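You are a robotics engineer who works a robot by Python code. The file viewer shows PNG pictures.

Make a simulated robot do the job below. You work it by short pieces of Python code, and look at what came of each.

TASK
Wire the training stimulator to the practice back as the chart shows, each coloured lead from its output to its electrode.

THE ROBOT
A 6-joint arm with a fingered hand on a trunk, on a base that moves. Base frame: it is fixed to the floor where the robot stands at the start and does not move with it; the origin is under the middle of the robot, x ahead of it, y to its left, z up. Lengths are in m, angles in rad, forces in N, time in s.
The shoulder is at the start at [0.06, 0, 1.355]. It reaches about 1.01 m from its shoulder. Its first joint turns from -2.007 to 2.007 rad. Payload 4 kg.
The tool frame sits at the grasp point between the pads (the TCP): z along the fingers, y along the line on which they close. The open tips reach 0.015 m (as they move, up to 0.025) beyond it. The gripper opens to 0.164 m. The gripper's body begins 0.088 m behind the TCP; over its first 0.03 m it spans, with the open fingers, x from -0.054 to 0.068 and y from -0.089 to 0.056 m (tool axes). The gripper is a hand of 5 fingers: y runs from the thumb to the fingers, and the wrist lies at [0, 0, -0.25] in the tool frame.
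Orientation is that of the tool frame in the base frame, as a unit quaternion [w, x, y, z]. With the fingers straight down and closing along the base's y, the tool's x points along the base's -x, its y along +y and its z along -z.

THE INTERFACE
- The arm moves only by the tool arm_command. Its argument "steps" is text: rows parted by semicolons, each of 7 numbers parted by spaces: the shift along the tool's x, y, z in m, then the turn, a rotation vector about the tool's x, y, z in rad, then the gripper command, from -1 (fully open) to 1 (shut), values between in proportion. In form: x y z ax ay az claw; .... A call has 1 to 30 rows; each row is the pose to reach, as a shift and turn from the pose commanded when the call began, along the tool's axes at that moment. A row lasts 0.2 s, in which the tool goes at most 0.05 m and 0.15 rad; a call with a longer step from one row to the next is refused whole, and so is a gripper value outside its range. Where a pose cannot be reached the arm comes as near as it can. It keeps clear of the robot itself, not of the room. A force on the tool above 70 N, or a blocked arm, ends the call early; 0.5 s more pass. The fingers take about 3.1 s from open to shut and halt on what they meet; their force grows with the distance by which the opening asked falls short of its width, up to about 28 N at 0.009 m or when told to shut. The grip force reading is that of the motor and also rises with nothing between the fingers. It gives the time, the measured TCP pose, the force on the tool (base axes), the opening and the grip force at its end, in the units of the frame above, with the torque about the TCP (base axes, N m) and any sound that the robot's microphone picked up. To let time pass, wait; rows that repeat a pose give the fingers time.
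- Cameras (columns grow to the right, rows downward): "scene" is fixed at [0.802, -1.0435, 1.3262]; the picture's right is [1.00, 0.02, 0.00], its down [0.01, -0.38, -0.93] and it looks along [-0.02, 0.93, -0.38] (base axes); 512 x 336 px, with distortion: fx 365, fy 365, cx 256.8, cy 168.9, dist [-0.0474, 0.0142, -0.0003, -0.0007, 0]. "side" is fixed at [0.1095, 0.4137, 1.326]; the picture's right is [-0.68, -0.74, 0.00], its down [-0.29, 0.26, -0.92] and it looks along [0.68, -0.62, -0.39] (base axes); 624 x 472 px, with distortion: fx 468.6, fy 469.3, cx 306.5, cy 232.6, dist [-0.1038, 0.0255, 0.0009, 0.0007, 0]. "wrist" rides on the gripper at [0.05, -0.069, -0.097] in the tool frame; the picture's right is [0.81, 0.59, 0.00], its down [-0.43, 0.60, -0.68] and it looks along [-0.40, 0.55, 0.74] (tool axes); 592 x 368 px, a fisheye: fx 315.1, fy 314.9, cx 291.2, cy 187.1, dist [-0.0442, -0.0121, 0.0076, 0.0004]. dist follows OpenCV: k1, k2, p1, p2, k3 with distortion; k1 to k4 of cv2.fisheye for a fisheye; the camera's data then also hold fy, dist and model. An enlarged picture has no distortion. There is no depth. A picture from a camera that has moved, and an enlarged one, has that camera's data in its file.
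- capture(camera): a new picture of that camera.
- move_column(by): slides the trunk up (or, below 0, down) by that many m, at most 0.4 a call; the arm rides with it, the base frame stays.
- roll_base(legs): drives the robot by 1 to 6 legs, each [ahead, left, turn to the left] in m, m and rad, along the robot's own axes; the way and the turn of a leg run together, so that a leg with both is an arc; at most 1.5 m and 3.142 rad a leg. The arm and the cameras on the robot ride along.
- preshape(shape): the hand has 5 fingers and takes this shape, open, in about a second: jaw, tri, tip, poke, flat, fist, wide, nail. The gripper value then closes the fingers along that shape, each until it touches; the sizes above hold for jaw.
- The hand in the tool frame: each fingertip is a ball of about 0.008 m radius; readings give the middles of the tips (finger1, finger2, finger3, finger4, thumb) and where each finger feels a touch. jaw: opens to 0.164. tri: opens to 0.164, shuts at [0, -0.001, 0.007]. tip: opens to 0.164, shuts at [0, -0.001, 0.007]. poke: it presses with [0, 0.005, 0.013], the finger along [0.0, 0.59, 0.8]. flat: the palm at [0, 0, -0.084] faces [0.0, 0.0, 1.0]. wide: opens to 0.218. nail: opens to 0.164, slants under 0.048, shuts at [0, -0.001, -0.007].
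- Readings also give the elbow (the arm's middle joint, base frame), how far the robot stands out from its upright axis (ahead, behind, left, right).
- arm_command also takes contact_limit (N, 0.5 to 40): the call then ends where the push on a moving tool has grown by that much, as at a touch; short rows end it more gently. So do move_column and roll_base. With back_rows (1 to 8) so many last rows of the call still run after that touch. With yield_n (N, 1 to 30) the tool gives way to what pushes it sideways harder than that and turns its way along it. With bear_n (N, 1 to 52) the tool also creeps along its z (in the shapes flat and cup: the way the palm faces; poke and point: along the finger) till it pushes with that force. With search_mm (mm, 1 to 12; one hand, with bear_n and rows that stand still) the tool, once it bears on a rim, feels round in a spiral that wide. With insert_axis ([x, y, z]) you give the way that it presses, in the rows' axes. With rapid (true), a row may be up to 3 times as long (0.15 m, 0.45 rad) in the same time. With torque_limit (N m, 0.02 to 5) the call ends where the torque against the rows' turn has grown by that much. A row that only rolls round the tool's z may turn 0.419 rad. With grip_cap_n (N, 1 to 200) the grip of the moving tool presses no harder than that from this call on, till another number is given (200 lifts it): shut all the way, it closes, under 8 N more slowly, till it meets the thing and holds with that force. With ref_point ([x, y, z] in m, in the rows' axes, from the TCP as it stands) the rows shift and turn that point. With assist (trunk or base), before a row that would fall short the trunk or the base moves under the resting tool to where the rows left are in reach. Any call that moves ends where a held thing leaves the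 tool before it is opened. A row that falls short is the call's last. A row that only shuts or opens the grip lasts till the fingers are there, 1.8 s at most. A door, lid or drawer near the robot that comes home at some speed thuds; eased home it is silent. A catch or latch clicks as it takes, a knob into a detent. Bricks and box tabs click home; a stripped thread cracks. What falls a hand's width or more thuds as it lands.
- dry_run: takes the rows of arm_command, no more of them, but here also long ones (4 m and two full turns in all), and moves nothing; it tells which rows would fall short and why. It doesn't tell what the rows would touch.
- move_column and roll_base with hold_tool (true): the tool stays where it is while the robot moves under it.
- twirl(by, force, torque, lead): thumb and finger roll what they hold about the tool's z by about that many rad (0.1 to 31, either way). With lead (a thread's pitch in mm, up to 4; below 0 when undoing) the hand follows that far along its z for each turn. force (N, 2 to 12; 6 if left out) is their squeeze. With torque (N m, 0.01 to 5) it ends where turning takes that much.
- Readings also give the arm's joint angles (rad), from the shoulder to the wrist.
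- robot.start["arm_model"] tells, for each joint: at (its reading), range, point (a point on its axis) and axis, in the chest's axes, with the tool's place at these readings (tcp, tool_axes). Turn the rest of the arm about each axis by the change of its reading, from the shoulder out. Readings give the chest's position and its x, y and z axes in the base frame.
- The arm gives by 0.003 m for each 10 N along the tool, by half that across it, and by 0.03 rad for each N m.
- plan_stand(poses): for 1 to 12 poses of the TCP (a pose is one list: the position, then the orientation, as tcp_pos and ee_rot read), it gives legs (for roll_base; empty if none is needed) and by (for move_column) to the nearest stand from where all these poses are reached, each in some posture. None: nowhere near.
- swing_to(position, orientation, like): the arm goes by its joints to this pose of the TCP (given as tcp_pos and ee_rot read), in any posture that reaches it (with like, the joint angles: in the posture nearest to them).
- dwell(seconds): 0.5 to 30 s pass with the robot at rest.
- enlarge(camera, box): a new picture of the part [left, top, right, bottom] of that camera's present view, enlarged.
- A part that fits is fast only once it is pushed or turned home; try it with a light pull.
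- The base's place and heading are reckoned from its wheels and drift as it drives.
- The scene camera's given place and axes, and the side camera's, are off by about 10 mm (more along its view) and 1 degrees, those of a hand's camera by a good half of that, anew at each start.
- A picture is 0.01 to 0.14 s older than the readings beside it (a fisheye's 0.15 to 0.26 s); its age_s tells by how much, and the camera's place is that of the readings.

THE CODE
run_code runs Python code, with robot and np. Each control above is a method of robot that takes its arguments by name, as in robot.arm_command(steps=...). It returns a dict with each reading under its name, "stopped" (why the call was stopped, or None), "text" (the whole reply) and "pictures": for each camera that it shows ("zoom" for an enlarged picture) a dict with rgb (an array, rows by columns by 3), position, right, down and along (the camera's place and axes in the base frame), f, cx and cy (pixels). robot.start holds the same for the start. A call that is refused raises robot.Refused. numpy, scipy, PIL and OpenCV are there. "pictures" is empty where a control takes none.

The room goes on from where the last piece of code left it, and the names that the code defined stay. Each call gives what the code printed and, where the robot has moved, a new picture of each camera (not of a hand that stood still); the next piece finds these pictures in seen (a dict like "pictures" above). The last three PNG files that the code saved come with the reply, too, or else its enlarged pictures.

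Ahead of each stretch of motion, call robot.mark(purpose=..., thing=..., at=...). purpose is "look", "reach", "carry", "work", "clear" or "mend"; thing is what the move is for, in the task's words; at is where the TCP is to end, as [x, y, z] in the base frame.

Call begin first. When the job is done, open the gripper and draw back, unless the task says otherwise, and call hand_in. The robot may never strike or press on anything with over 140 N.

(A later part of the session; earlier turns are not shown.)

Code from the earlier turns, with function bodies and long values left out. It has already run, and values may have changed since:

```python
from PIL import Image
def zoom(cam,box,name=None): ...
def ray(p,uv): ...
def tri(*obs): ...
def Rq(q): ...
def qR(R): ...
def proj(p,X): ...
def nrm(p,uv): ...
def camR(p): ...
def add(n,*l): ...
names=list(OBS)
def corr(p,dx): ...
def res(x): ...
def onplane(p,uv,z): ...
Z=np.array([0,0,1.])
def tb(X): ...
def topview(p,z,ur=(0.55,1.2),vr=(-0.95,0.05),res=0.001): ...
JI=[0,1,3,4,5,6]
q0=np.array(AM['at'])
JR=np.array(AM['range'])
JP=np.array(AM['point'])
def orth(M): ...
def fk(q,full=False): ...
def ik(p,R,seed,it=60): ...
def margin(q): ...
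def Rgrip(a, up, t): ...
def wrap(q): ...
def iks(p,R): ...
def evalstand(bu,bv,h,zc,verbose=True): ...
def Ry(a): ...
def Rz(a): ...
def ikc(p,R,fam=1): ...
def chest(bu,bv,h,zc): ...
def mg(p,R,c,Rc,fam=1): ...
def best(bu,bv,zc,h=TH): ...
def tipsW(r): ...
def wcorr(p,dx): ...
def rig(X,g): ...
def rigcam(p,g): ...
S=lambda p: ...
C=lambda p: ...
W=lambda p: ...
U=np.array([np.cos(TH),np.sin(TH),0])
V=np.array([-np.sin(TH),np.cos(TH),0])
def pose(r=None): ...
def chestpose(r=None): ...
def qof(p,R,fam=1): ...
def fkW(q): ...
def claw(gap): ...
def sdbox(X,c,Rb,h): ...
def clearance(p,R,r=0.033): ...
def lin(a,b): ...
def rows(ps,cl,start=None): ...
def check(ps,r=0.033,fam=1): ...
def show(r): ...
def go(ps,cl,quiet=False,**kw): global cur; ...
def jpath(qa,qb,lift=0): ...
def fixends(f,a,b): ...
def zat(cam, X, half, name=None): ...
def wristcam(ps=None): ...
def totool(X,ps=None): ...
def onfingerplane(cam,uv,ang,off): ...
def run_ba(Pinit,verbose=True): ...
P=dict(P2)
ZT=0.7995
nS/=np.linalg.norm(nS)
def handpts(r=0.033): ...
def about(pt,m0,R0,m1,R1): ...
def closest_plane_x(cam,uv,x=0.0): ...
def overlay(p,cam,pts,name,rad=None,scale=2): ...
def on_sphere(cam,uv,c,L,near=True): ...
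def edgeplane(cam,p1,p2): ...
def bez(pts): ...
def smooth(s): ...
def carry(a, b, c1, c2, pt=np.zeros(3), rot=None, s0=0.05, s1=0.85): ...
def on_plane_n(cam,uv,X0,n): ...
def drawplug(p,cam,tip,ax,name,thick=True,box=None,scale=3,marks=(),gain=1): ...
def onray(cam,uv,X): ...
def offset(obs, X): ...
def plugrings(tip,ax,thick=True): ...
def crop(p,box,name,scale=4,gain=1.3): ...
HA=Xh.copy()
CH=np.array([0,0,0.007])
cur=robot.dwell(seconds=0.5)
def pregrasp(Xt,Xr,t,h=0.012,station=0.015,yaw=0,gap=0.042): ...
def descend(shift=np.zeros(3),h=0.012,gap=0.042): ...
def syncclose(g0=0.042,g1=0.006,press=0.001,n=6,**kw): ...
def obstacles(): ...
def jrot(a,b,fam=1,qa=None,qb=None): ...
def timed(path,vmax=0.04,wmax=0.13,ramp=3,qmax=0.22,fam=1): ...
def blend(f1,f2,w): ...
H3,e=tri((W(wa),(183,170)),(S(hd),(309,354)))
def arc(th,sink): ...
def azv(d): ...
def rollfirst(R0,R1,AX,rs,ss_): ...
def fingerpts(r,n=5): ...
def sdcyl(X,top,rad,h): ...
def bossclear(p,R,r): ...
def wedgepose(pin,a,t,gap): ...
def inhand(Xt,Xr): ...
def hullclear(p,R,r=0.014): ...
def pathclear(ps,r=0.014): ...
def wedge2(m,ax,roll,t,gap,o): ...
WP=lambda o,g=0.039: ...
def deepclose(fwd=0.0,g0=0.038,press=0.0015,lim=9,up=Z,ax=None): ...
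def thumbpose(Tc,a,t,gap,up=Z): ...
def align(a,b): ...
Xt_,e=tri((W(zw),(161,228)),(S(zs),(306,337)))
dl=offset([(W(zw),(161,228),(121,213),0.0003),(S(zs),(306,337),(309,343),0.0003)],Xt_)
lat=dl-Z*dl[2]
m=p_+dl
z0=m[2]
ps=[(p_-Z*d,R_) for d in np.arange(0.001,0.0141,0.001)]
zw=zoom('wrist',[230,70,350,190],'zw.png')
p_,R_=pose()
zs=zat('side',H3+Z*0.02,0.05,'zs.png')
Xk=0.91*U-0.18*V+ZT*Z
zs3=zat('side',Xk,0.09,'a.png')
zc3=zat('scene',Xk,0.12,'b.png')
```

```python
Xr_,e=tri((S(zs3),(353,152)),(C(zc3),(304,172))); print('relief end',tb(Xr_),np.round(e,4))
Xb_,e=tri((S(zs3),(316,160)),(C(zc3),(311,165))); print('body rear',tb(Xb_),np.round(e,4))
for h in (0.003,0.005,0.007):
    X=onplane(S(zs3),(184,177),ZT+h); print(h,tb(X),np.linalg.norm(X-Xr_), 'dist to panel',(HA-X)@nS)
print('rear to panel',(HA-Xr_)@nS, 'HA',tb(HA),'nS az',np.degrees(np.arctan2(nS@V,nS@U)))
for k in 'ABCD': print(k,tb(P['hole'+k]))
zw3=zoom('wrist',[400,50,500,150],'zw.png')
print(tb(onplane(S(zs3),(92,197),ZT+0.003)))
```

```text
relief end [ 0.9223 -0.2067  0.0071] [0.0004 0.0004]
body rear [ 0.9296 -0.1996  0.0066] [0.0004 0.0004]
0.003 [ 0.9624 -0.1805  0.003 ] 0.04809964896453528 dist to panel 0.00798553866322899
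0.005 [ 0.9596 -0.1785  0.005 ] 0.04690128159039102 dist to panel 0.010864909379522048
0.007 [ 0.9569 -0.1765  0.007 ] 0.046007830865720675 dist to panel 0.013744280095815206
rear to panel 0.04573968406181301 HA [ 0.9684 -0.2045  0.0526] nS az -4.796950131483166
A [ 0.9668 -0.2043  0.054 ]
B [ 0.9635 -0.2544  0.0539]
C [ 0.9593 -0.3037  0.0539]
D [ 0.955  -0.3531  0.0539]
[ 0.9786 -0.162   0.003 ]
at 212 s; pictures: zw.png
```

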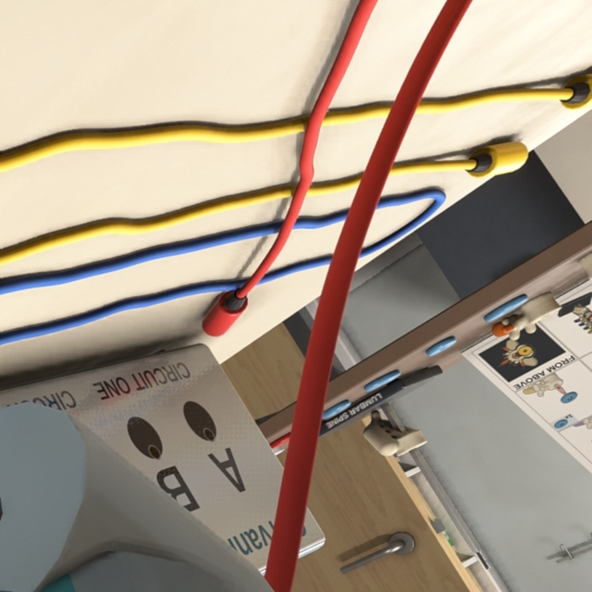

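```python
psd=robot.capture(camera='side')['pictures']['side']
zt=zoom('side',[40,230,350,440])
im=topview(S(zt),0.003,ur=(0.57,1.03),vr=(-0.66,-0.03),res=0.0006); Image.fromarray(im).save('top.png')
print(JR)
for nm,X,az,t in (('cord',0.897*U-0.228*V+(ZT+0.01)*Z,35,30),('free',0.73*U-0.27*V+(ZT+0.01)*Z,20,30),('free',0.73*U-0.27*V+(ZT+0.01)*Z,0,5),('free',0.73*U-0.27*V+(ZT+0.01)*Z,40,5),('free',0.73*U-0.27*V+(ZT+0.01)*Z,-40,5),('A',HA-nS*0.035,-5,50),('B',P['holeB']-nS*0.035,-5,50),('C',P['holeC']-nS*0.035,-5,50),('D',P['holeD']-nS*0.035,-5,50)):
    R=Rgrip(azv(az),Z,np.radians(t)); print(nm,az,t,[None if qof(X,R,f) is None else qof(X,R,f)[JI].round(2) for f in (1,-1)])
```

```text
[[-1.9548  1.9548]
 [-0.3142  2.7053]
 [ 0.      0.    ]
 [ 0.0349  2.5656]
 [-2.8623  2.8623]
 [-1.4137  1.4137]
 [-3.002   3.002 ]]
cord 35 30 [array([-0.62,  1.36,  1.42,  2.18,  0.22,  0.62]), array([-0.62,  1.36,  1.42, -0.96, -0.22, -2.52])]
free 20 30 [array([-0.7 ,  1.24,  1.98,  3.12,  0.6 , -0.01]), array([-0.7 ,  1.24,  1.98, -0.03, -0.6 ,  3.13])]
free 0 5 [array([-0.72,  1.2 ,  1.75, -0.27,  0.12, -2.54]), array([-0.72,  1.2 ,  1.75,  2.87, -0.12,  0.61])]
free 40 5 [array([-0.69,  1.2 ,  1.75,  0.27,  0.12,  2.48]), array([-0.69,  1.2 ,  1.75, -2.87, -0.12, -0.66])]
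free -40 5 [array([-0.75,  1.2 ,  1.72, -0.42,  0.19, -1.66]), array([-0.75,  1.2 ,  1.72,  2.72, -0.19,  1.48])]
A -5 50 [array([-0.86,  1.39,  1.42, -2.35,  0.61, -0.31]), array([-0.86,  1.39,  1.42,  0.79, -0.61,  2.83])]
B -5 50 [array([-0.77,  1.35,  1.52, -2.52,  0.64, -0.21]), array([-0.77,  1.35,  1.52,  0.63, -0.64,  2.93])]
C -5 50 [array([-0.68,  1.33,  1.59, -2.66,  0.67, -0.13]), array([-0.68,  1.33,  1.59,  0.48, -0.67,  3.01])]
D -5 50 [array([-0.58,  1.32,  1.64, -2.8 ,  0.7 , -0.08]), array([-0.58,  1.32,  1.64,  0.34, -0.7 ,  3.06])]
at 212 s; pictures: top.png
```

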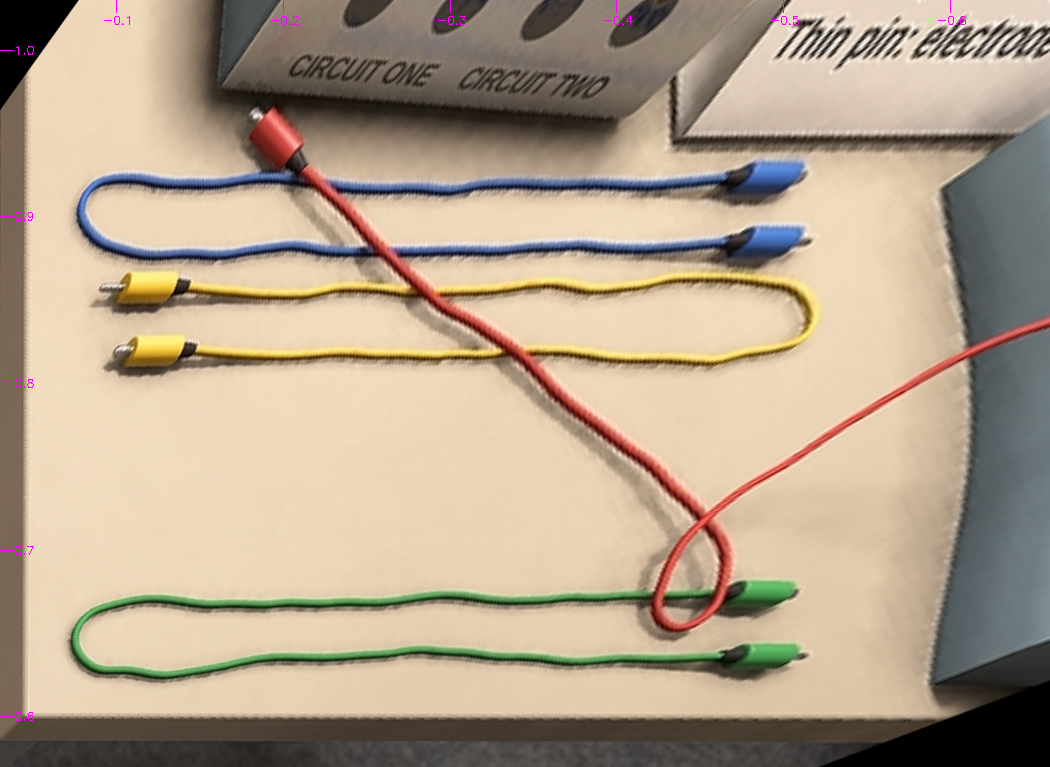

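```python
zs3=zat('side',0.90*U-0.235*V+ZT*Z,0.06,'a.png'); zc3=zat('scene',0.89*U-0.235*V+ZT*Z,0.06,'b.png')
# blue strands and red cord as seen from the side
def cordpts(zp,col):
    im=np.array(zp['rgb']).astype(int); r_,g_,b_=im[...,0],im[...,1],im[...,2]
    m={'red':(r_>110)&(r_>1.9*g_)&(r_>1.9*b_),'blue':(b_>90)&(b_>1.7*r_)}[col]
    return m
ms=cordpts(zs3,'red'); mc=cordpts(zc3,'red')
ys,xs=np.nonzero(mc); 
from scipy import ndimage
dc=ndimage.distance_transform_edt(mc)
for x in (150,220,290,360,430,500):
    yy=np.nonzero(ms[:,x])[0]
    if len(yy)==0: continue
    best=None
    for h in np.arange(0.001,0.014,0.0005):
        X=onplane(S(zs3),(x,yy.mean()),ZT+h); uv=proj(C(zc3),X)[0].round().astype(int)
        if 0<=uv[0]<mc.shape[1] and 0<=uv[1]<mc.shape[0]:
            s=dc[uv[1],uv[0]]
            if best is None or s>best[0]: best=(s,X)
    print(x,None if best is None else (round(best[0],1),tb(best[1]).round(4)))
```

```text
150 (np.float64(5.0), array([ 0.9172, -0.2111,  0.008 ]))
220 (np.float64(6.4), array([ 0.9074, -0.2193,  0.009 ]))
290 (np.float64(5.7), array([ 0.8982, -0.228 ,  0.0095]))
360 (np.float64(5.7), array([ 0.8896, -0.2372,  0.009 ]))
430 (np.float64(7.1), array([ 0.8799, -0.2456,  0.009 ]))
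500 (np.float64(7.1), array([ 0.871 , -0.2549,  0.0085]))
at 212 s; pictures: a.png, b.png
```

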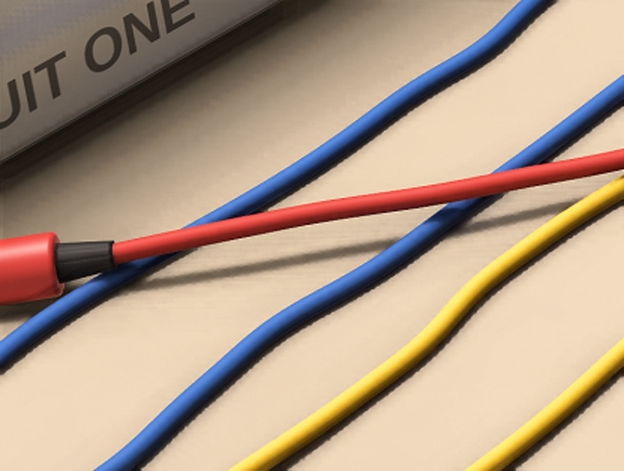

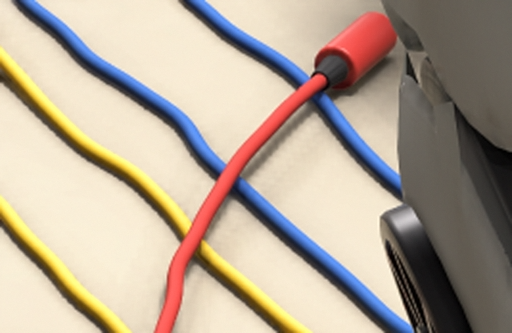

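```python
mc_=0.9005*U-0.2258*V+(ZT+0.0095)*Z
a_=pose(); hov=wedgepose(mc_+Z*0.016,azv(44),36,0.026)
print(qof(*hov)[JI].round(2),hullclear(hov[0]-Z*0.015,hov[1],0.021))
out=-a_[1][:,2]
rel=[(a_[0]-Z*0.001+out*d,a_[1]) for d in (0.0,0.002,0.006,0.016)]
path=carry(rel[-1],hov,out*0.10+Z*0.16,Z*0.20-azv(44)*0.04,pt=CH,rot=jrot(rel[-1],hov),s0=0.08,s1=0.88)
ps2=timed(path,vmax=0.045,wmax=0.14,qmax=0.25); check(ps2,0.03); print(pathclear(rel+ps2,0.03))
plugE3=np.array([H3+Z*h for h in np.arange(0.01,0.075,0.008)])
def plugclear(ps,pts,r):
    H=np.vstack([fingerpts(r),handpts(r)[25:]]); 
    return [round(float((np.linalg.norm((p+H[:,:3]@R.T)[:,None]-pts[None],axis=2).min(1)-H[:,3]).min()-0.006),3) for p,R in ps]
print(plugclear(rel+ps2[:12],plugE3,0.03))
for i in range(0,len(ps2),3): print(i,tb(ps2[i][0]).round(3),qof(*ps2[i])[JI].round(2))
```

```text
[-0.58  1.32  1.44  2.04  0.37  0.59] {'table': 0.0029}
rows 29 min margin [1.3793 1.0641 0.5375 0.8212 0.4431 0.4428] min|j5| 0.37 max dq [0.0525 0.0918 0.1028 0.0577 0.0305 0.1582]
{'table': 0.0136, 'stim': 0.0125, 'chart': 0.1469, 'back': 0.0249, 'E1': 0.0751, 'E2': 0.0821, 'E3': 0.019, 'E4': 0.0456, 'E5': 0.0377, 'E6': 0.039} end q [-0.5755  1.321   1.444   2.0412  0.3662  0.5879]
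{'E3': 0.0048, 'D3': 0.0023, 'back': 0.0023, 'stim': 0.0125, 'table': 0.0136}
[0.008, 0.007, 0.005, 0.002, 0.002, 0.003, 0.019, 0.022, 0.026, 0.034, 0.04, 0.047, 0.057, 0.068, 0.081, 0.097]
0 [ 0.752 -0.693  0.123] [ 0.45  1.2   1.49  1.01  0.96 -2.56]
3 [ 0.748 -0.68   0.198] [ 0.44  0.99  1.67  1.01  0.96 -2.34]
6 [ 0.759 -0.633  0.232] [ 0.36  0.86  1.83  1.11  0.89 -1.94]
9 [ 0.775 -0.578  0.244] [ 0.25  0.78  1.94  1.24  0.81 -1.56]
12 [ 0.793 -0.521  0.243] [ 0.12  0.75  2.    1.4   0.73 -1.18]
15 [ 0.812 -0.461  0.233] [-0.03  0.76  2.03  1.57  0.66 -0.8 ]
18 [ 0.834 -0.399  0.214] [-0.18  0.8   2.    1.74  0.58 -0.41]
21 [ 0.857 -0.335  0.183] [-0.34  0.89  1.91  1.89  0.5  -0.  ]
24 [ 0.883 -0.267  0.132] [-0.49  1.05  1.74  1.98  0.41  0.45]
27 [ 0.906 -0.221  0.052] [-0.57  1.29  1.48  2.04  0.37  0.59]
at 212 s; pictures: none, as the robot has not moved
```

```python
robot.mark(purpose='clear',thing='red lead, thin plug',at=list(map(float,ps2[2][0])))
pre=[(a_[0]-Z*0.0007,a_[1]),(a_[0]+out*0.001,a_[1]),(a_[0]+out*0.004,a_[1]),(a_[0]+out*0.011,a_[1]),(a_[0]+out*0.024,a_[1]),(a_[0]+out*0.044,a_[1]),(a_[0]+out*0.060+Z*0.006,a_[1])]
r=go(pre,[claw(0.034),claw(0.042)]+[claw(0.046)]*5,quiet=True); print(r['stopped'],r['ft_force'])
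a2=pose()
path=carry(a2,hov,out*0.03+Z*0.15,Z*0.20-azv(44)*0.04,pt=CH,rot=jrot(a2,hov),s0=0.03,s1=0.88)
ps2=timed(path,vmax=0.045,wmax=0.14,qmax=0.25); print(len(ps2),pathclear(ps2,0.025),min(plugclear(ps2,plugE3,0.03)))
robot.mark(purpose='reach',thing='red lead, cord at its thick plug',at=list(map(float,hov[0])))
r=go(ps2,[claw(0.046)]*6+[claw(0.026)]*(len(ps2)-6))
zw=zoom('wrist',[230,90,410,270],'zw.png')
zs=zat('side',mc_,0.06,'zs.png'); zs4=zat('side',H3+Z*0.03,0.07,'a.png')
```

```text
None [-0.4, -0.8, 1.1]
Traceback (most recent call last):
  File "code140", line 5, in <module>
    path=carry(a2,hov,out*0.03+Z*0.15,Z*0.20-azv(44)*0.04,pt=CH,rot=jrot(a2,hov),s0=0.03,s1=0.88)
                                                                    ~~~~^^^^^^^^
  File "code54", line 11, in jrot
    qa=qof(*a,fam) if qa is None else qa; qb=qof(*b,fam) if qb is None else qb
       ~~~^^^^^^^^
  File "code17", line 13, in qof
    c,Rc=chestpose(); return ikc(Rc.T@(p-c),Rc.T@R,fam)
                             ~~~^^^^^^^^^^^^^^^^^^^^^^^
  File "code13", line 16, in ikc
    j1=b1-a1; j3=b1+el-a2-j1
                 ~~~~~^~~
ValueError: setting an array element with a sequence. The requested array has an inhomogeneous shape after 2 dimensions. The detected shape was (2, 3) + inhomogeneous part.
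at 215 s; pictures: scene, wrist, side
```

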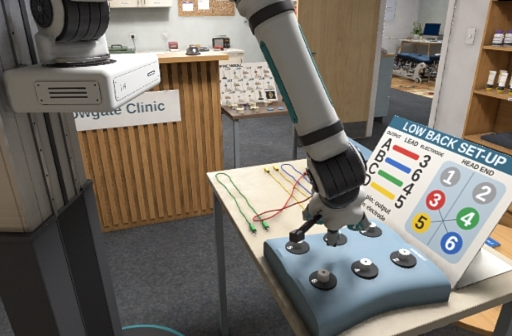

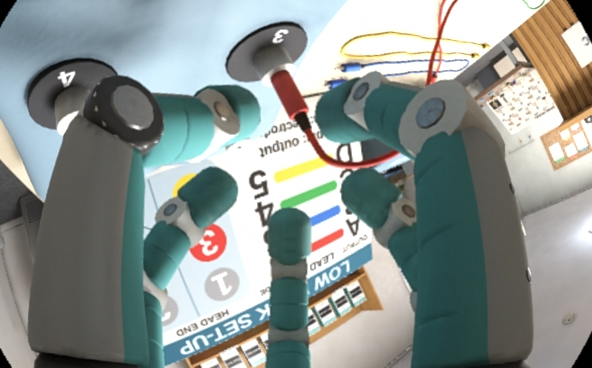

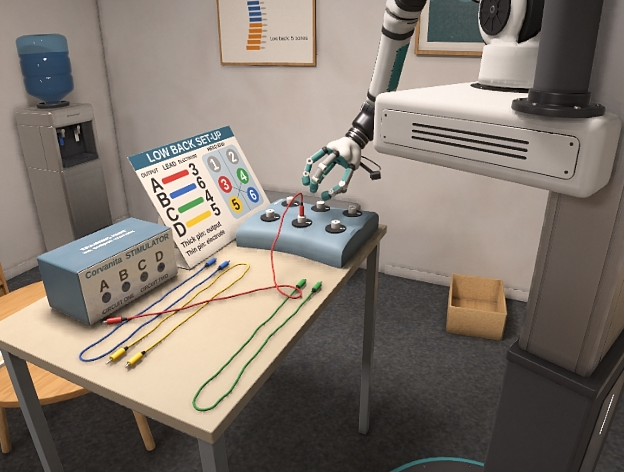

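```python
_e2=JP[5]-JP[3]; a2=np.arctan2(np.hypot(*_e2[:2]),_e2[2])-q0[1]-q0[3]
print(qof(*pose()).round(3),cur['joint angles'] if 'joint angles' in cur else list(cur))
import types
used=set()
for n,fn in list(globals().items()):
    if isinstance(fn,types.FunctionType):
        def names(c):
            s=set(c.co_names)
            for k in c.co_consts:
                if isinstance(k,types.CodeType): s|=names(k)
            return s
        used|={x for x in names(fn.__code__) if x in globals() and not isinstance(globals()[x],(types.FunctionType,types.ModuleType))}
print(sorted(used))
pa=pose()
path=carry(pa,hov,out*0.03+Z*0.15,Z*0.20-azv(44)*0.04,pt=CH,rot=jrot(pa,hov),s0=0.03,s1=0.88)
ps2=timed(path,vmax=0.045,wmax=0.14,qmax=0.25); print(len(ps2),pathclear(ps2,0.025),min(plugclear(ps2,plugE3,0.03)))
assert len(ps2)<=30 and np.abs(qof(*pa)[JI]-np.array(cur['joint angles'])[JI]).max()<0.05
robot.mark(purpose='reach',thing='red lead, cord at its thick plug',at=list(map(float,hov[0])))
r=go(ps2,[claw(0.046)]*6+[claw(0.026)]*(len(ps2)-6))
zw=zoom('wrist',[230,90,410,270],'zw.png')
zs=zat('side',mc_,0.06,'zs.png'); zs4=zat('side',H3+Z*0.03,0.07,'a.png')
```

```text
[ 0.503  1.142  0.     1.507  0.949  0.998 -2.535] [0.504, 1.14, 0.0, 1.51, 0.949, 0.998, -2.536]
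['D1', 'FANG', 'GROUP', 'JA', 'JI', 'JP', 'JR', 'KN', 'KNOWN', 'KW', 'L', 'L1', 'L2', 'OBS', 'OFF6', 'P', 'Rot', 'SH', 'T', 'T0R', 'T0p', 'U', 'V', 'WC_R', 'WC_p', 'Z', 'ZT', 'a1', 'a2', 'ax', 'cams', 'cur', 'hh', 'm', 'nS', 'poses', 'q0', 'r_', 'robot', 'sS', 'sp', 'x']
29 {'stim': 0.0147} 0.024
time: 221.3
tcp_pos: [0.9244, 0.1331, 0.84]
ee_rot: [-0.303, 0.93, -0.201, 0.064]
ft_force: [0.1, 0.5, 0.2]
wrist_torque: [0.04, -0.03, -0.01]
finger_gap: 0.0244
grip_force: 0.0
shape: jaw
fingertips: [[0.0198, -0.0054, 0.0066], [0.0117, 0.0159, 0.0069], [-0.0131, 0.0162, 0.0067], [-0.0201, -0.0064, 0.0075], [0.0005, -0.0215, 0.0071]]
joint angles: [-0.576, 1.316, 0.0, 1.45, 2.04, 0.37, 0.588]
elbow: [0.708, -0.1016, 1.404]
joints allow a turn about the tool's z of: [2.443, -3.491]
trunk travel left (down, up): [-0.883, 0.107]
robot x, y, heading: [0.3492, -0.2908, -0.01]
stands out: [0.638, 0.328, 0.464, 0.308]
chest position: [0.3529, -0.2872, 1.3546]
chest axes: [[1.0, -0.0073, -0.0018], [0.0073, 1.0, -0.0022], [0.0018, 0.0022, 1.0]]
at 221 s; pictures: scene, wrist, side, zw.png, zs.png, a.png
```

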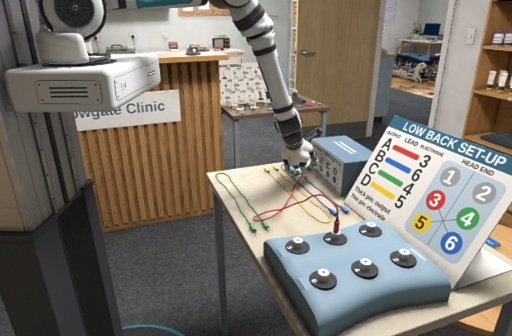

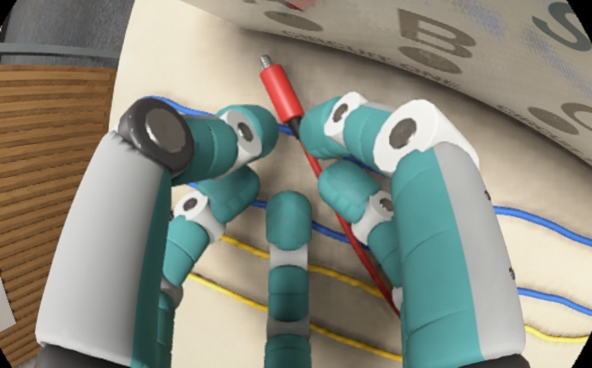

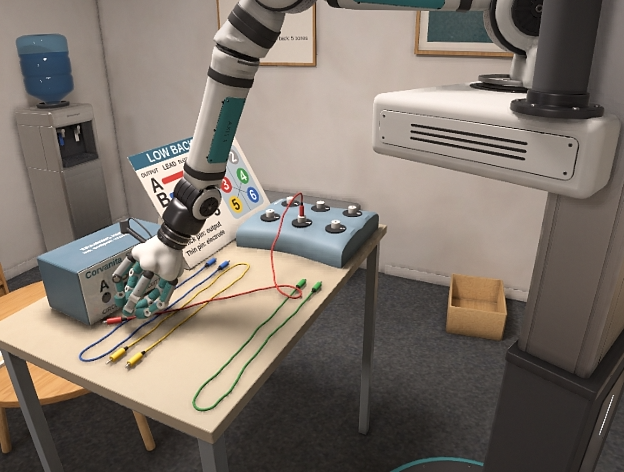

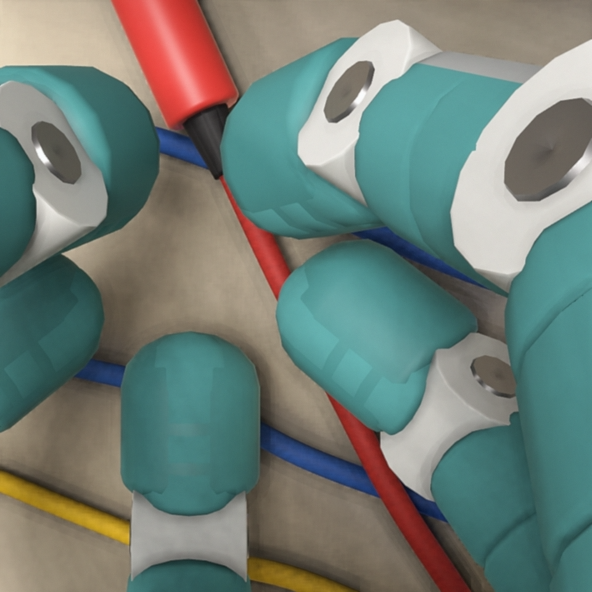

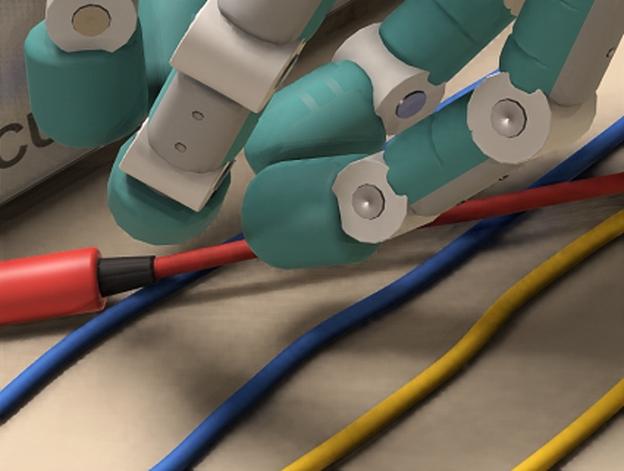

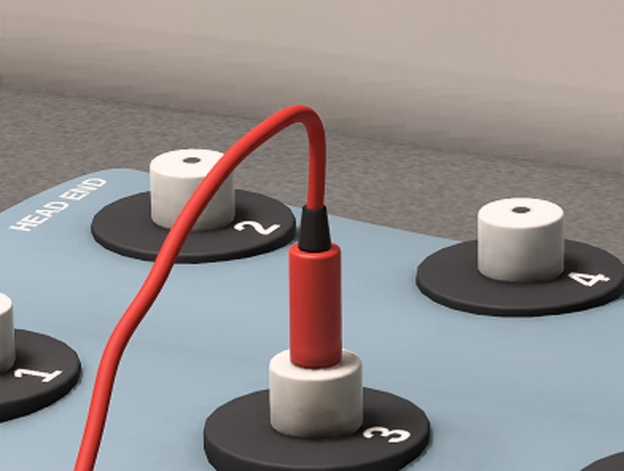

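```python
A_=onplane(W(zw),(263,250),ZT+0.0092); B_=onplane(W(zw),(400,505),ZT+0.009); print(tb(A_),tb(B_))
Tt=tipsW(cur); mid=(Tt[1]+Tt[2])/2; dd=(A_-B_)/np.linalg.norm(A_-B_); ll=np.cross(Z,dd)
err=(A_-mid)@ll; print('mid',tb(mid),'lateral',err,'along',(mc_-mid)@dd)
p_,R_=pose(); shf=ll*err+dd*((mc_-mid)@dd); shf[2]=0; drop=tb(mid)[2]-0.0108
ps=[(p_+shf*min(1,s*1.6)-Z*drop*s,R_) for s in (0.2,0.5,0.75,0.92,1.0)]
pe=ps[-1][0]; cl=[claw(0.026)]*5
for g,y in ((0.021,0.002),(0.016,0.004),(0.011,0.006),(0.006,0.0075),(0.0,0.0085),(0.0,0.009)):
    ps.append((pe+R_[:,1]*y,R_)); cl.append(claw(g))
r=go(ps,cl,grip_cap_n=7,contact_limit=6)
print(np.array([tb(x) for x in tipsW(cur)]).round(4))
zw=zoom('wrist',[230,90,410,270],'zw.png')
zs=zat('side',mc_,0.06,'zs.png')
```

```text
[ 0.9147 -0.2158  0.0092] [ 0.883  -0.2467  0.009 ]
mid [ 0.9017 -0.2217  0.0256] lateral -0.004942408723892081 along -0.003784813165362484
time: 224.7
tcp_pos: [0.926, 0.1191, 0.8236]
ee_rot: [-0.303, 0.93, -0.2, 0.065]
ft_force: [0.6, -0.4, 2.4]
wrist_torque: [0.01, -0.03, 0.0]
finger_gap: 0.0003
grip_force: 6.0
shape: jaw
fingertips: [[0.0102, -0.003, 0.0127], [0.0051, 0.0074, 0.0114], [-0.0053, 0.0066, 0.011], [-0.0097, -0.0034, 0.0114], [0.0003, -0.008, 0.0106]]
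joint angles: [-0.553, 1.354, 0.0, 1.433, 2.059, 0.387, 0.545]
elbow: [0.7124, -0.1083, 1.3935]
joints allow a turn about the tool's z of: [2.443, -3.491]
trunk travel left (down, up): [-0.883, 0.107]
robot x, y, heading: [0.3492, -0.2908, -0.01]
stands out: [0.639, 0.328, 0.441, 0.308]
chest position: [0.3527, -0.2876, 1.3546]
chest axes: [[1.0, -0.0073, -0.0016], [0.0073, 1.0, -0.002], [0.0016, 0.0019, 1.0]]
stopped in row 11: the force on the tool changed by as much as was asked; the commanded pose now lies on the row's line, as far along as the tool got
[[ 0.9192 -0.23    0.0156]
 [ 0.909  -0.2327  0.0105]
 [ 0.9021 -0.225   0.0113]
 [ 0.905  -0.216   0.0169]
 [ 0.9143 -0.2209  0.0202]]
at 225 s; pictures: scene, wrist, side, zw.png, zs.png
```

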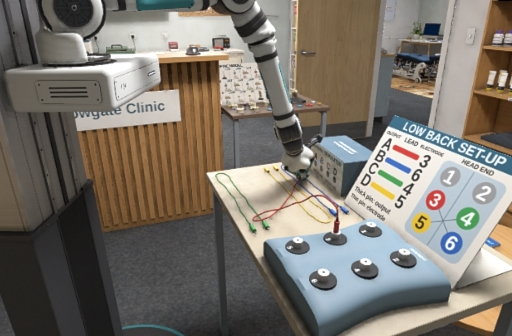

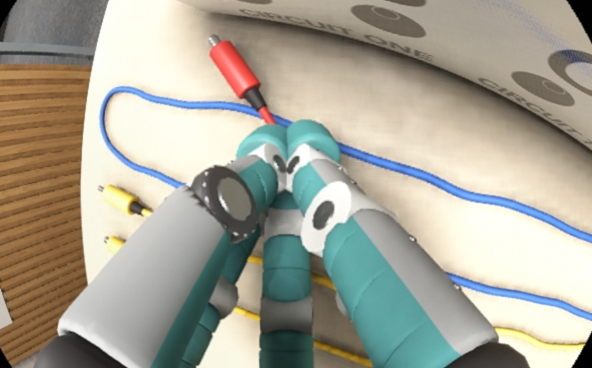

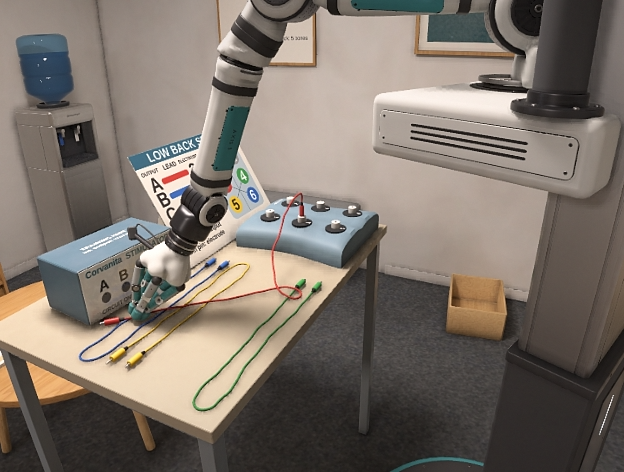

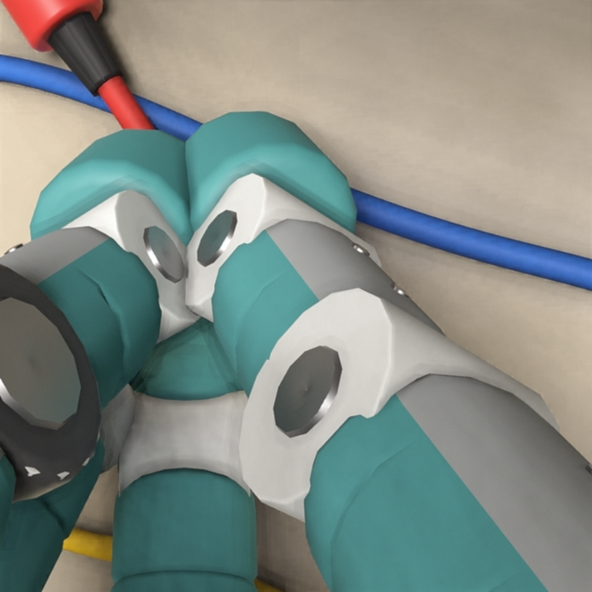

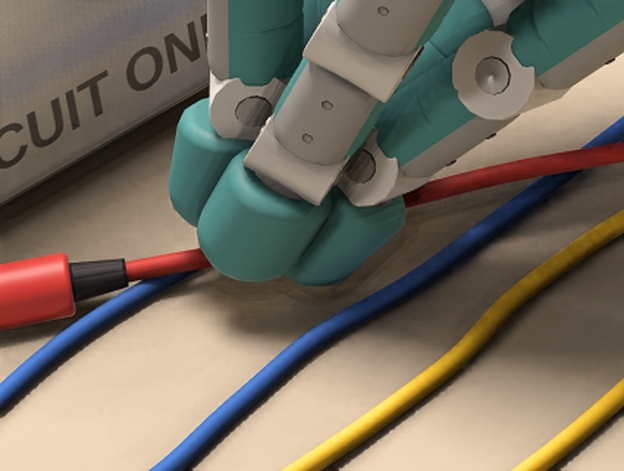

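```python
p_,R_=pose()
robot.mark(purpose='carry',thing='red lead, thick plug, to a free spot',at=list(map(float,0.745*U-0.16*V+(ZT+0.02)*Z)))
ps=[(p_+Z*z-azv(20)*b,R_) for z,b in ((0.004,0),(0.013,0),(0.027,0.001),(0.043,0.004),(0.058,0.009),(0.07,0.015),(0.076,0.02))]
r=go(ps,1.0)
Xm=pose()[0]
zs=zat('side',Xm-Z*0.03,0.10,'zs.png'); zc=zat('scene',Xm-Z*0.03,0.10,'zc.png')
```

```text
time: 227.1
tcp_pos: [0.9118, 0.1081, 0.8979]
ee_rot: [-0.301, 0.93, -0.2, 0.063]
ft_force: [-0.5, -0.3, 1.2]
wrist_torque: [0.01, 0.0, -0.03]
finger_gap: 0.0003
grip_force: 7.2
shape: jaw
fingertips: [[0.0094, -0.0032, 0.0115], [0.0053, 0.0068, 0.0107], [-0.0046, 0.0054, 0.0107], [-0.0095, -0.002, 0.0109], [0.0002, -0.0082, 0.0105]]
joint angles: [-0.55, 1.136, 0.0, 1.658, 2.068, 0.391, 0.534]
elbow: [0.6976, -0.1183, 1.4712]
joints allow a turn about the tool's z of: [2.443, -3.491]
trunk travel left (down, up): [-0.883, 0.107]
robot x, y, heading: [0.3492, -0.2908, -0.01]
stands out: [0.624, 0.328, 0.43, 0.308]
chest position: [0.3527, -0.2875, 1.3546]
chest axes: [[1.0, -0.0073, -0.0016], [0.0073, 1.0, -0.0021], [0.0016, 0.002, 1.0]]
at 228 s; pictures: scene, wrist, side, zs.png, zc.png
```

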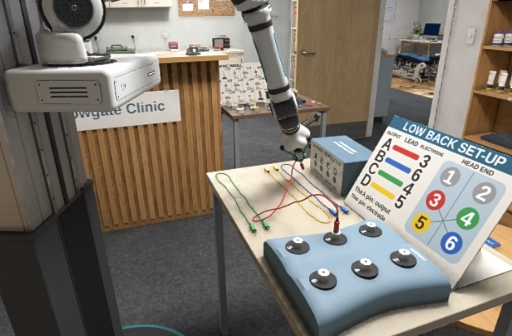

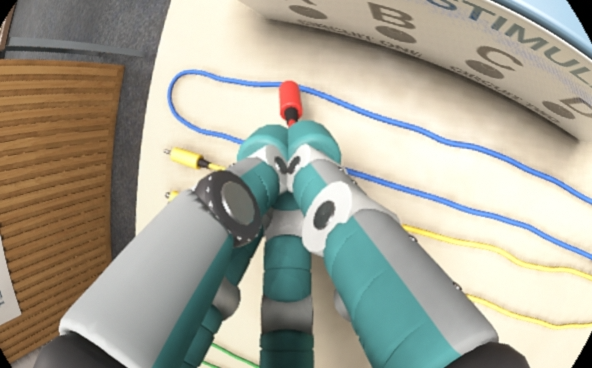

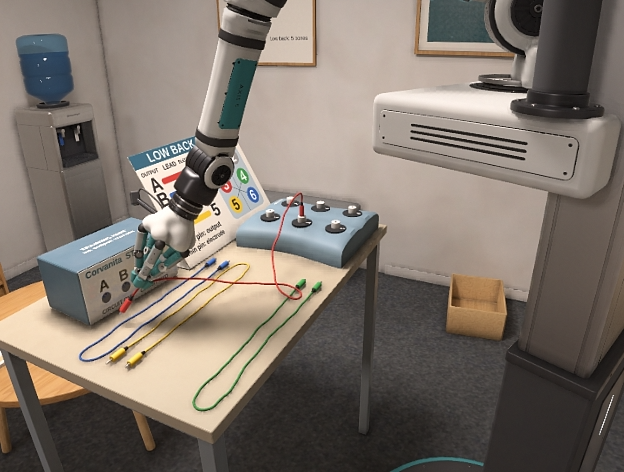

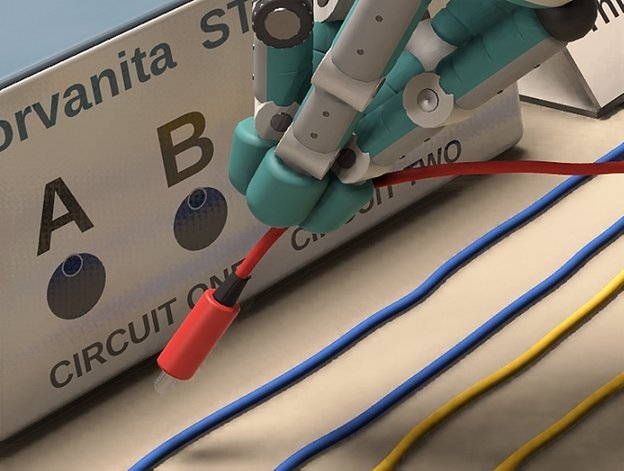

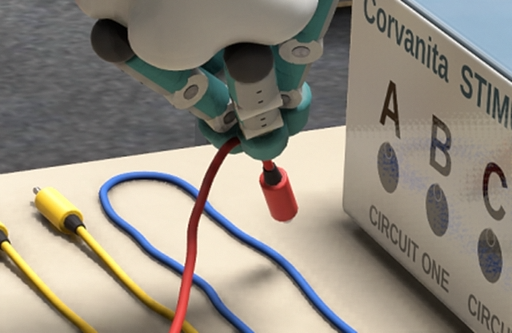

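```python
Xt_,e=tri((S(zs),(161,391)),(C(zc),(288,222))); print('tip',tb(Xt_),np.round(e,4))
Xr_,e=tri((S(zs),(243,275)),(C(zc),(269,165))); print('relief end',tb(Xr_),np.round(e,4))
TIP,AXT=inhand(Xt_,Xr_); print(tb(pose()[1]@AXT+ZT*Z))
pa=pose(); R1=Rgrip(azv(75),Z,np.radians(22))
goal=0.755*U-0.095*V+(ZT+0.016)*Z; pb=(goal-R1@TIP,R1); print(tb(pb[0]),qof(*pb)[JI].round(2))
ps=timed(carry(pa,pb,Z*0.02-U*0.04,Z*0.03,pt=TIP,s0=0.05,s1=0.9),vmax=0.022,wmax=0.1,ramp=3); check(ps,0.01)
r=go(ps,1.0)
Xm=pose()[0]
zs=zat('side',Xm-Z*0.035,0.07,'zs.png'); zc=zat('scene',Xm-Z*0.035,0.08,'zc.png'); zw=zoom('wrist',[230,50,370,190],'zw.png')
```

```text
tip [ 0.9256 -0.1954  0.0222] [0.0002 0.0002]
relief end [ 0.9042 -0.2164  0.0591] [0.0004 0.0004]
len 0.0476 TIP [-0.0014  0.0005  0.0937] AX [ 0.    -0.057  0.998] t 86.7
f1 from tip 81.9  lateral 10.8  above 8.3  dist 13.6
f2 from tip 83.2  lateral 6.7  above -1.6  dist 6.9
f3 from tip 83.1  lateral -3.2  above -0.2  dist 3.2
f4 from tip 82.5  lateral -8.1  above 7.2  dist 10.8
th from tip 82.6  lateral 1.6  above 13.4  dist 13.5
[ 0.4502  0.4414 -0.7762]
[ 0.7474 -0.1289  0.103 ] [-0.8   1.02  1.79  1.32  0.3   0.98]
rows 12 min margin [1.1502 1.3039 0.7466 0.8038 1.0214 2.0013] min|j5| 0.3 max dq [0.0383 0.0288 0.0334 0.129  0.0149 0.0984]
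{'table': 0.0829, 'stim': 0.0476, 'chart': 0.1731, 'back': 0.2819, 'E1': 0.3444, 'E2': 0.4433, 'E3': 0.3387, 'E4': 0.4377, 'E5': 0.3485, 'E6': 0.447} end q [-0.8046  1.0234  1.789   1.3231  0.3048  0.9795]
time: 232.5
tcp_pos: [0.7421, 0.156, 0.9023]
ee_rot: [-0.191, 0.98, 0.056, -0.007]
ft_force: [-0.3, -0.9, 0.1]
wrist_torque: [0.04, 0.0, -0.01]
finger_gap: 0.0003
grip_force: 6.8
shape: jaw
fingertips: [[0.0094, -0.0032, 0.0115], [0.0053, 0.0068, 0.0107], [-0.0046, 0.0054, 0.0107], [-0.0095, -0.002, 0.0109], [0.0002, -0.0082, 0.0105]]
joint angles: [-0.812, 1.023, 0.0, 1.794, 1.356, 0.297, 0.951]
elbow: [0.6361, -0.0599, 1.5079]
joints allow a turn about the tool's z of: [2.094, -4.014]
trunk travel left (down, up): [-0.883, 0.107]
robot x, y, heading: [0.3492, -0.2908, -0.01]
stands out: [0.457, 0.328, 0.5, 0.308]
chest position: [0.3524, -0.2878, 1.353]
chest axes: [[1.0, -0.0073, -0.0013], [0.0073, 1.0, -0.0025], [0.0013, 0.0025, 1.0]]
at 233 s; pictures: scene, wrist, side, zs.png, zc.png, zw.png
```

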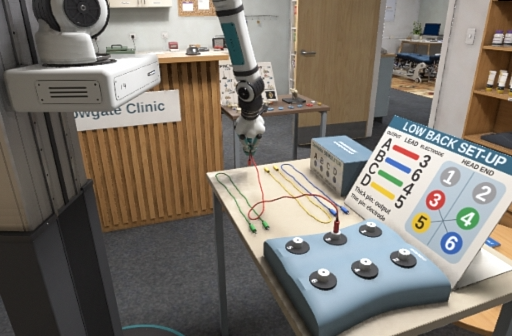

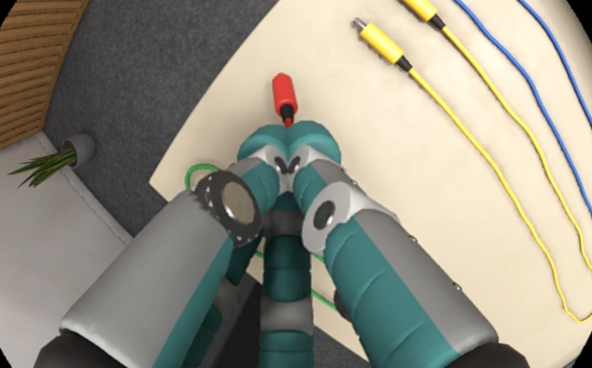

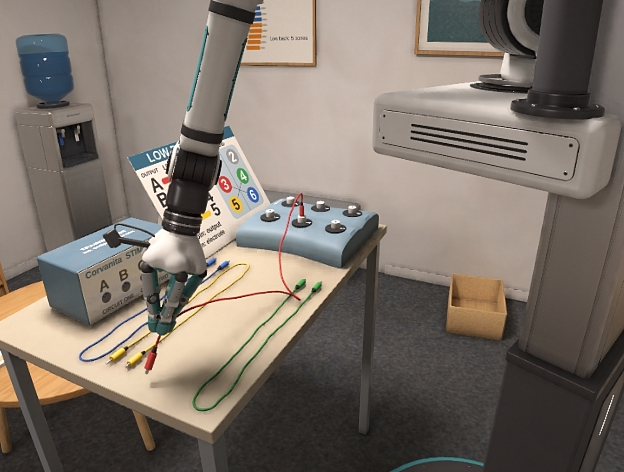

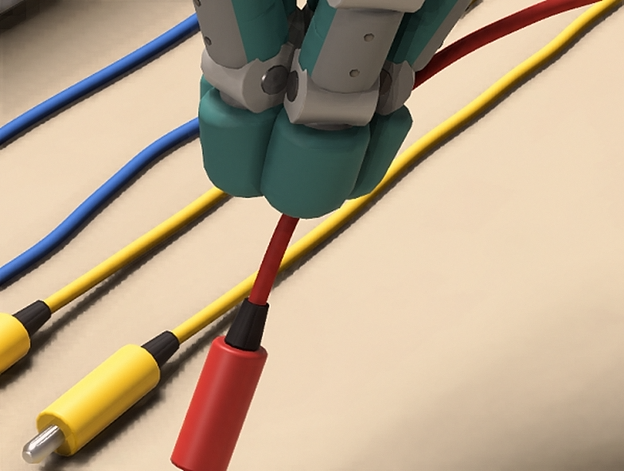

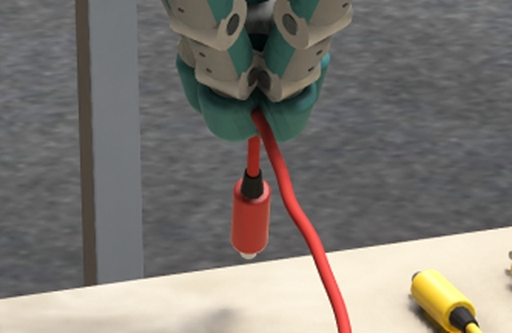

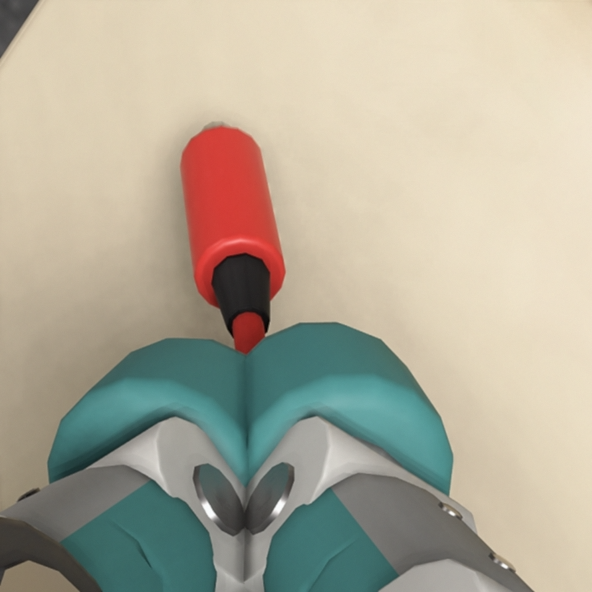

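```python
zs=zat('side',Xm-Z*0.055,0.07,'zs.png')
Xr_,e=tri((W(zw),(248,320)),(C(zc),(253,171))); print('relief end',tb(Xr_),np.round(e,4))
```

```text
relief end [ 0.7528 -0.1088  0.0579] [0.0008 0.0008]
at 235 s; pictures: zs.png
```

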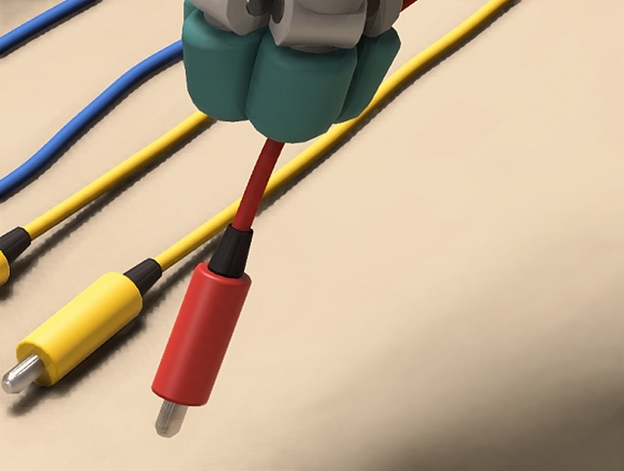

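```python
Xr_,e=tri((W(zw),(248,320)),(C(zc),(253,171)),(S(zs),(241,229))); print('relief end',tb(Xr_),np.round(e,4))
Xt_,e=tri((S(zs),(166,434)),(C(zc),(248,257))); print('tip',tb(Xt_),np.round(e,4))
TIP,AXT=inhand(Xt_,Xr_); axw=pose()[1]@AXT; print(tb(axw+ZT*Z))
pa=pose(); foot=Xt_.copy(); foot[2]=ZT+0.0003
# pole direction wanted: 14 degrees from upright, so that the pin does not skid
R1=Rgrip(azv(75),Z,np.radians(19)); ax1=azv(75)*np.sin(np.radians(16))-Z*np.cos(np.radians(16))
L0=np.linalg.norm(pa[0]+pa[1]@np.array([0,0,0.0105])-Xt_); print('L0',L0)
ring=lambda dist,R,zc_=0.007:(foot-ax1*dist-R@np.array([0,0,zc_]),R)
b0=ring(L0-0.001,R1,0.0105); f=lin(pa,b0)
ps=[f(s) for s in (0.15,0.45,0.78,1.0)]; cl=[1.0]*4
ps+=[ring(L0-0.002,R1,0.009)]; cl+=[claw(0.010)]
ps+=[ring(d,R1) for d in (L0-0.005,L0-0.011,L0-0.018,L0-0.025)]; cl+=[claw(0.010)]*4
print(tb(ps[-1][0]),qof(*ps[-1])[JI].round(2))
robot.mark(purpose='reach',thing='red lead, thick plug',at=list(map(float,ring(0.03,R1)[0])))
r=go(ps,cl,contact_limit=2.5)
Xm=foot+Z*0.035
zs=zat('side',Xm,0.07,'zs.png'); zc=zat('scene',Xm,0.08,'zc.png'); zw=zoom('wrist',[230,70,390,230],'zw.png')
```

```text
relief end [ 0.7522 -0.1101  0.0585] [0.0017 0.0006 0.0015]
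tip [ 0.7573 -0.0873  0.0194] [0.0004 0.0004]
len 0.0456 TIP [-0.0017 -0.0072  0.0929] AX [-0.029 -0.153  0.988] t 81.2
f1 from tip 81.4  lateral 8.7  above 8.5  dist 12.1
f2 from tip 83.6  lateral 4.6  above -1.3  dist 4.7
f3 from tip 83.1  lateral -5.3  above 0.1  dist 5.3
f4 from tip 81.6  lateral -10.2  above 7.4  dist 12.6
th from tip 81.3  lateral -0.5  above 13.5  dist 13.6
[ 0.1114  0.5002 -0.8587]
L0 0.08277078501082136
[ 0.7526 -0.1048  0.0625] [-0.86  1.14  1.65  1.12  0.27  1.24]
time: 237.8
tcp_pos: [0.7368, 0.1793, 0.8613]
ee_rot: [-0.164, 0.985, 0.056, -0.01]
ft_force: [-0.1, -0.4, -0.3]
wrist_torque: [0.0, 0.01, 0.02]
finger_gap: 0.0099
grip_force: 0.1
shape: jaw
fingertips: [[0.0119, -0.0031, 0.0072], [0.008, 0.0115, 0.0067], [-0.0076, 0.0114, 0.0062], [-0.0133, -0.0035, 0.0065], [-0.0001, -0.0125, 0.0066]]
joint angles: [-0.867, 1.141, 0.0, 1.651, 1.122, 0.271, 1.237]
elbow: [0.6308, -0.0337, 1.4677]
joints allow a turn about the tool's z of: [1.745, -4.189]
trunk travel left (down, up): [-0.883, 0.107]
robot x, y, heading: [0.3492, -0.2908, -0.01]
stands out: [0.452, 0.328, 0.533, 0.308]
chest position: [0.3523, -0.2875, 1.353]
chest axes: [[1.0, -0.0073, -0.0012], [0.0073, 1.0, -0.0028], [0.0012, 0.0028, 1.0]]
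at 238 s; pictures: scene, wrist, side, zs.png, zc.png, zw.png
```

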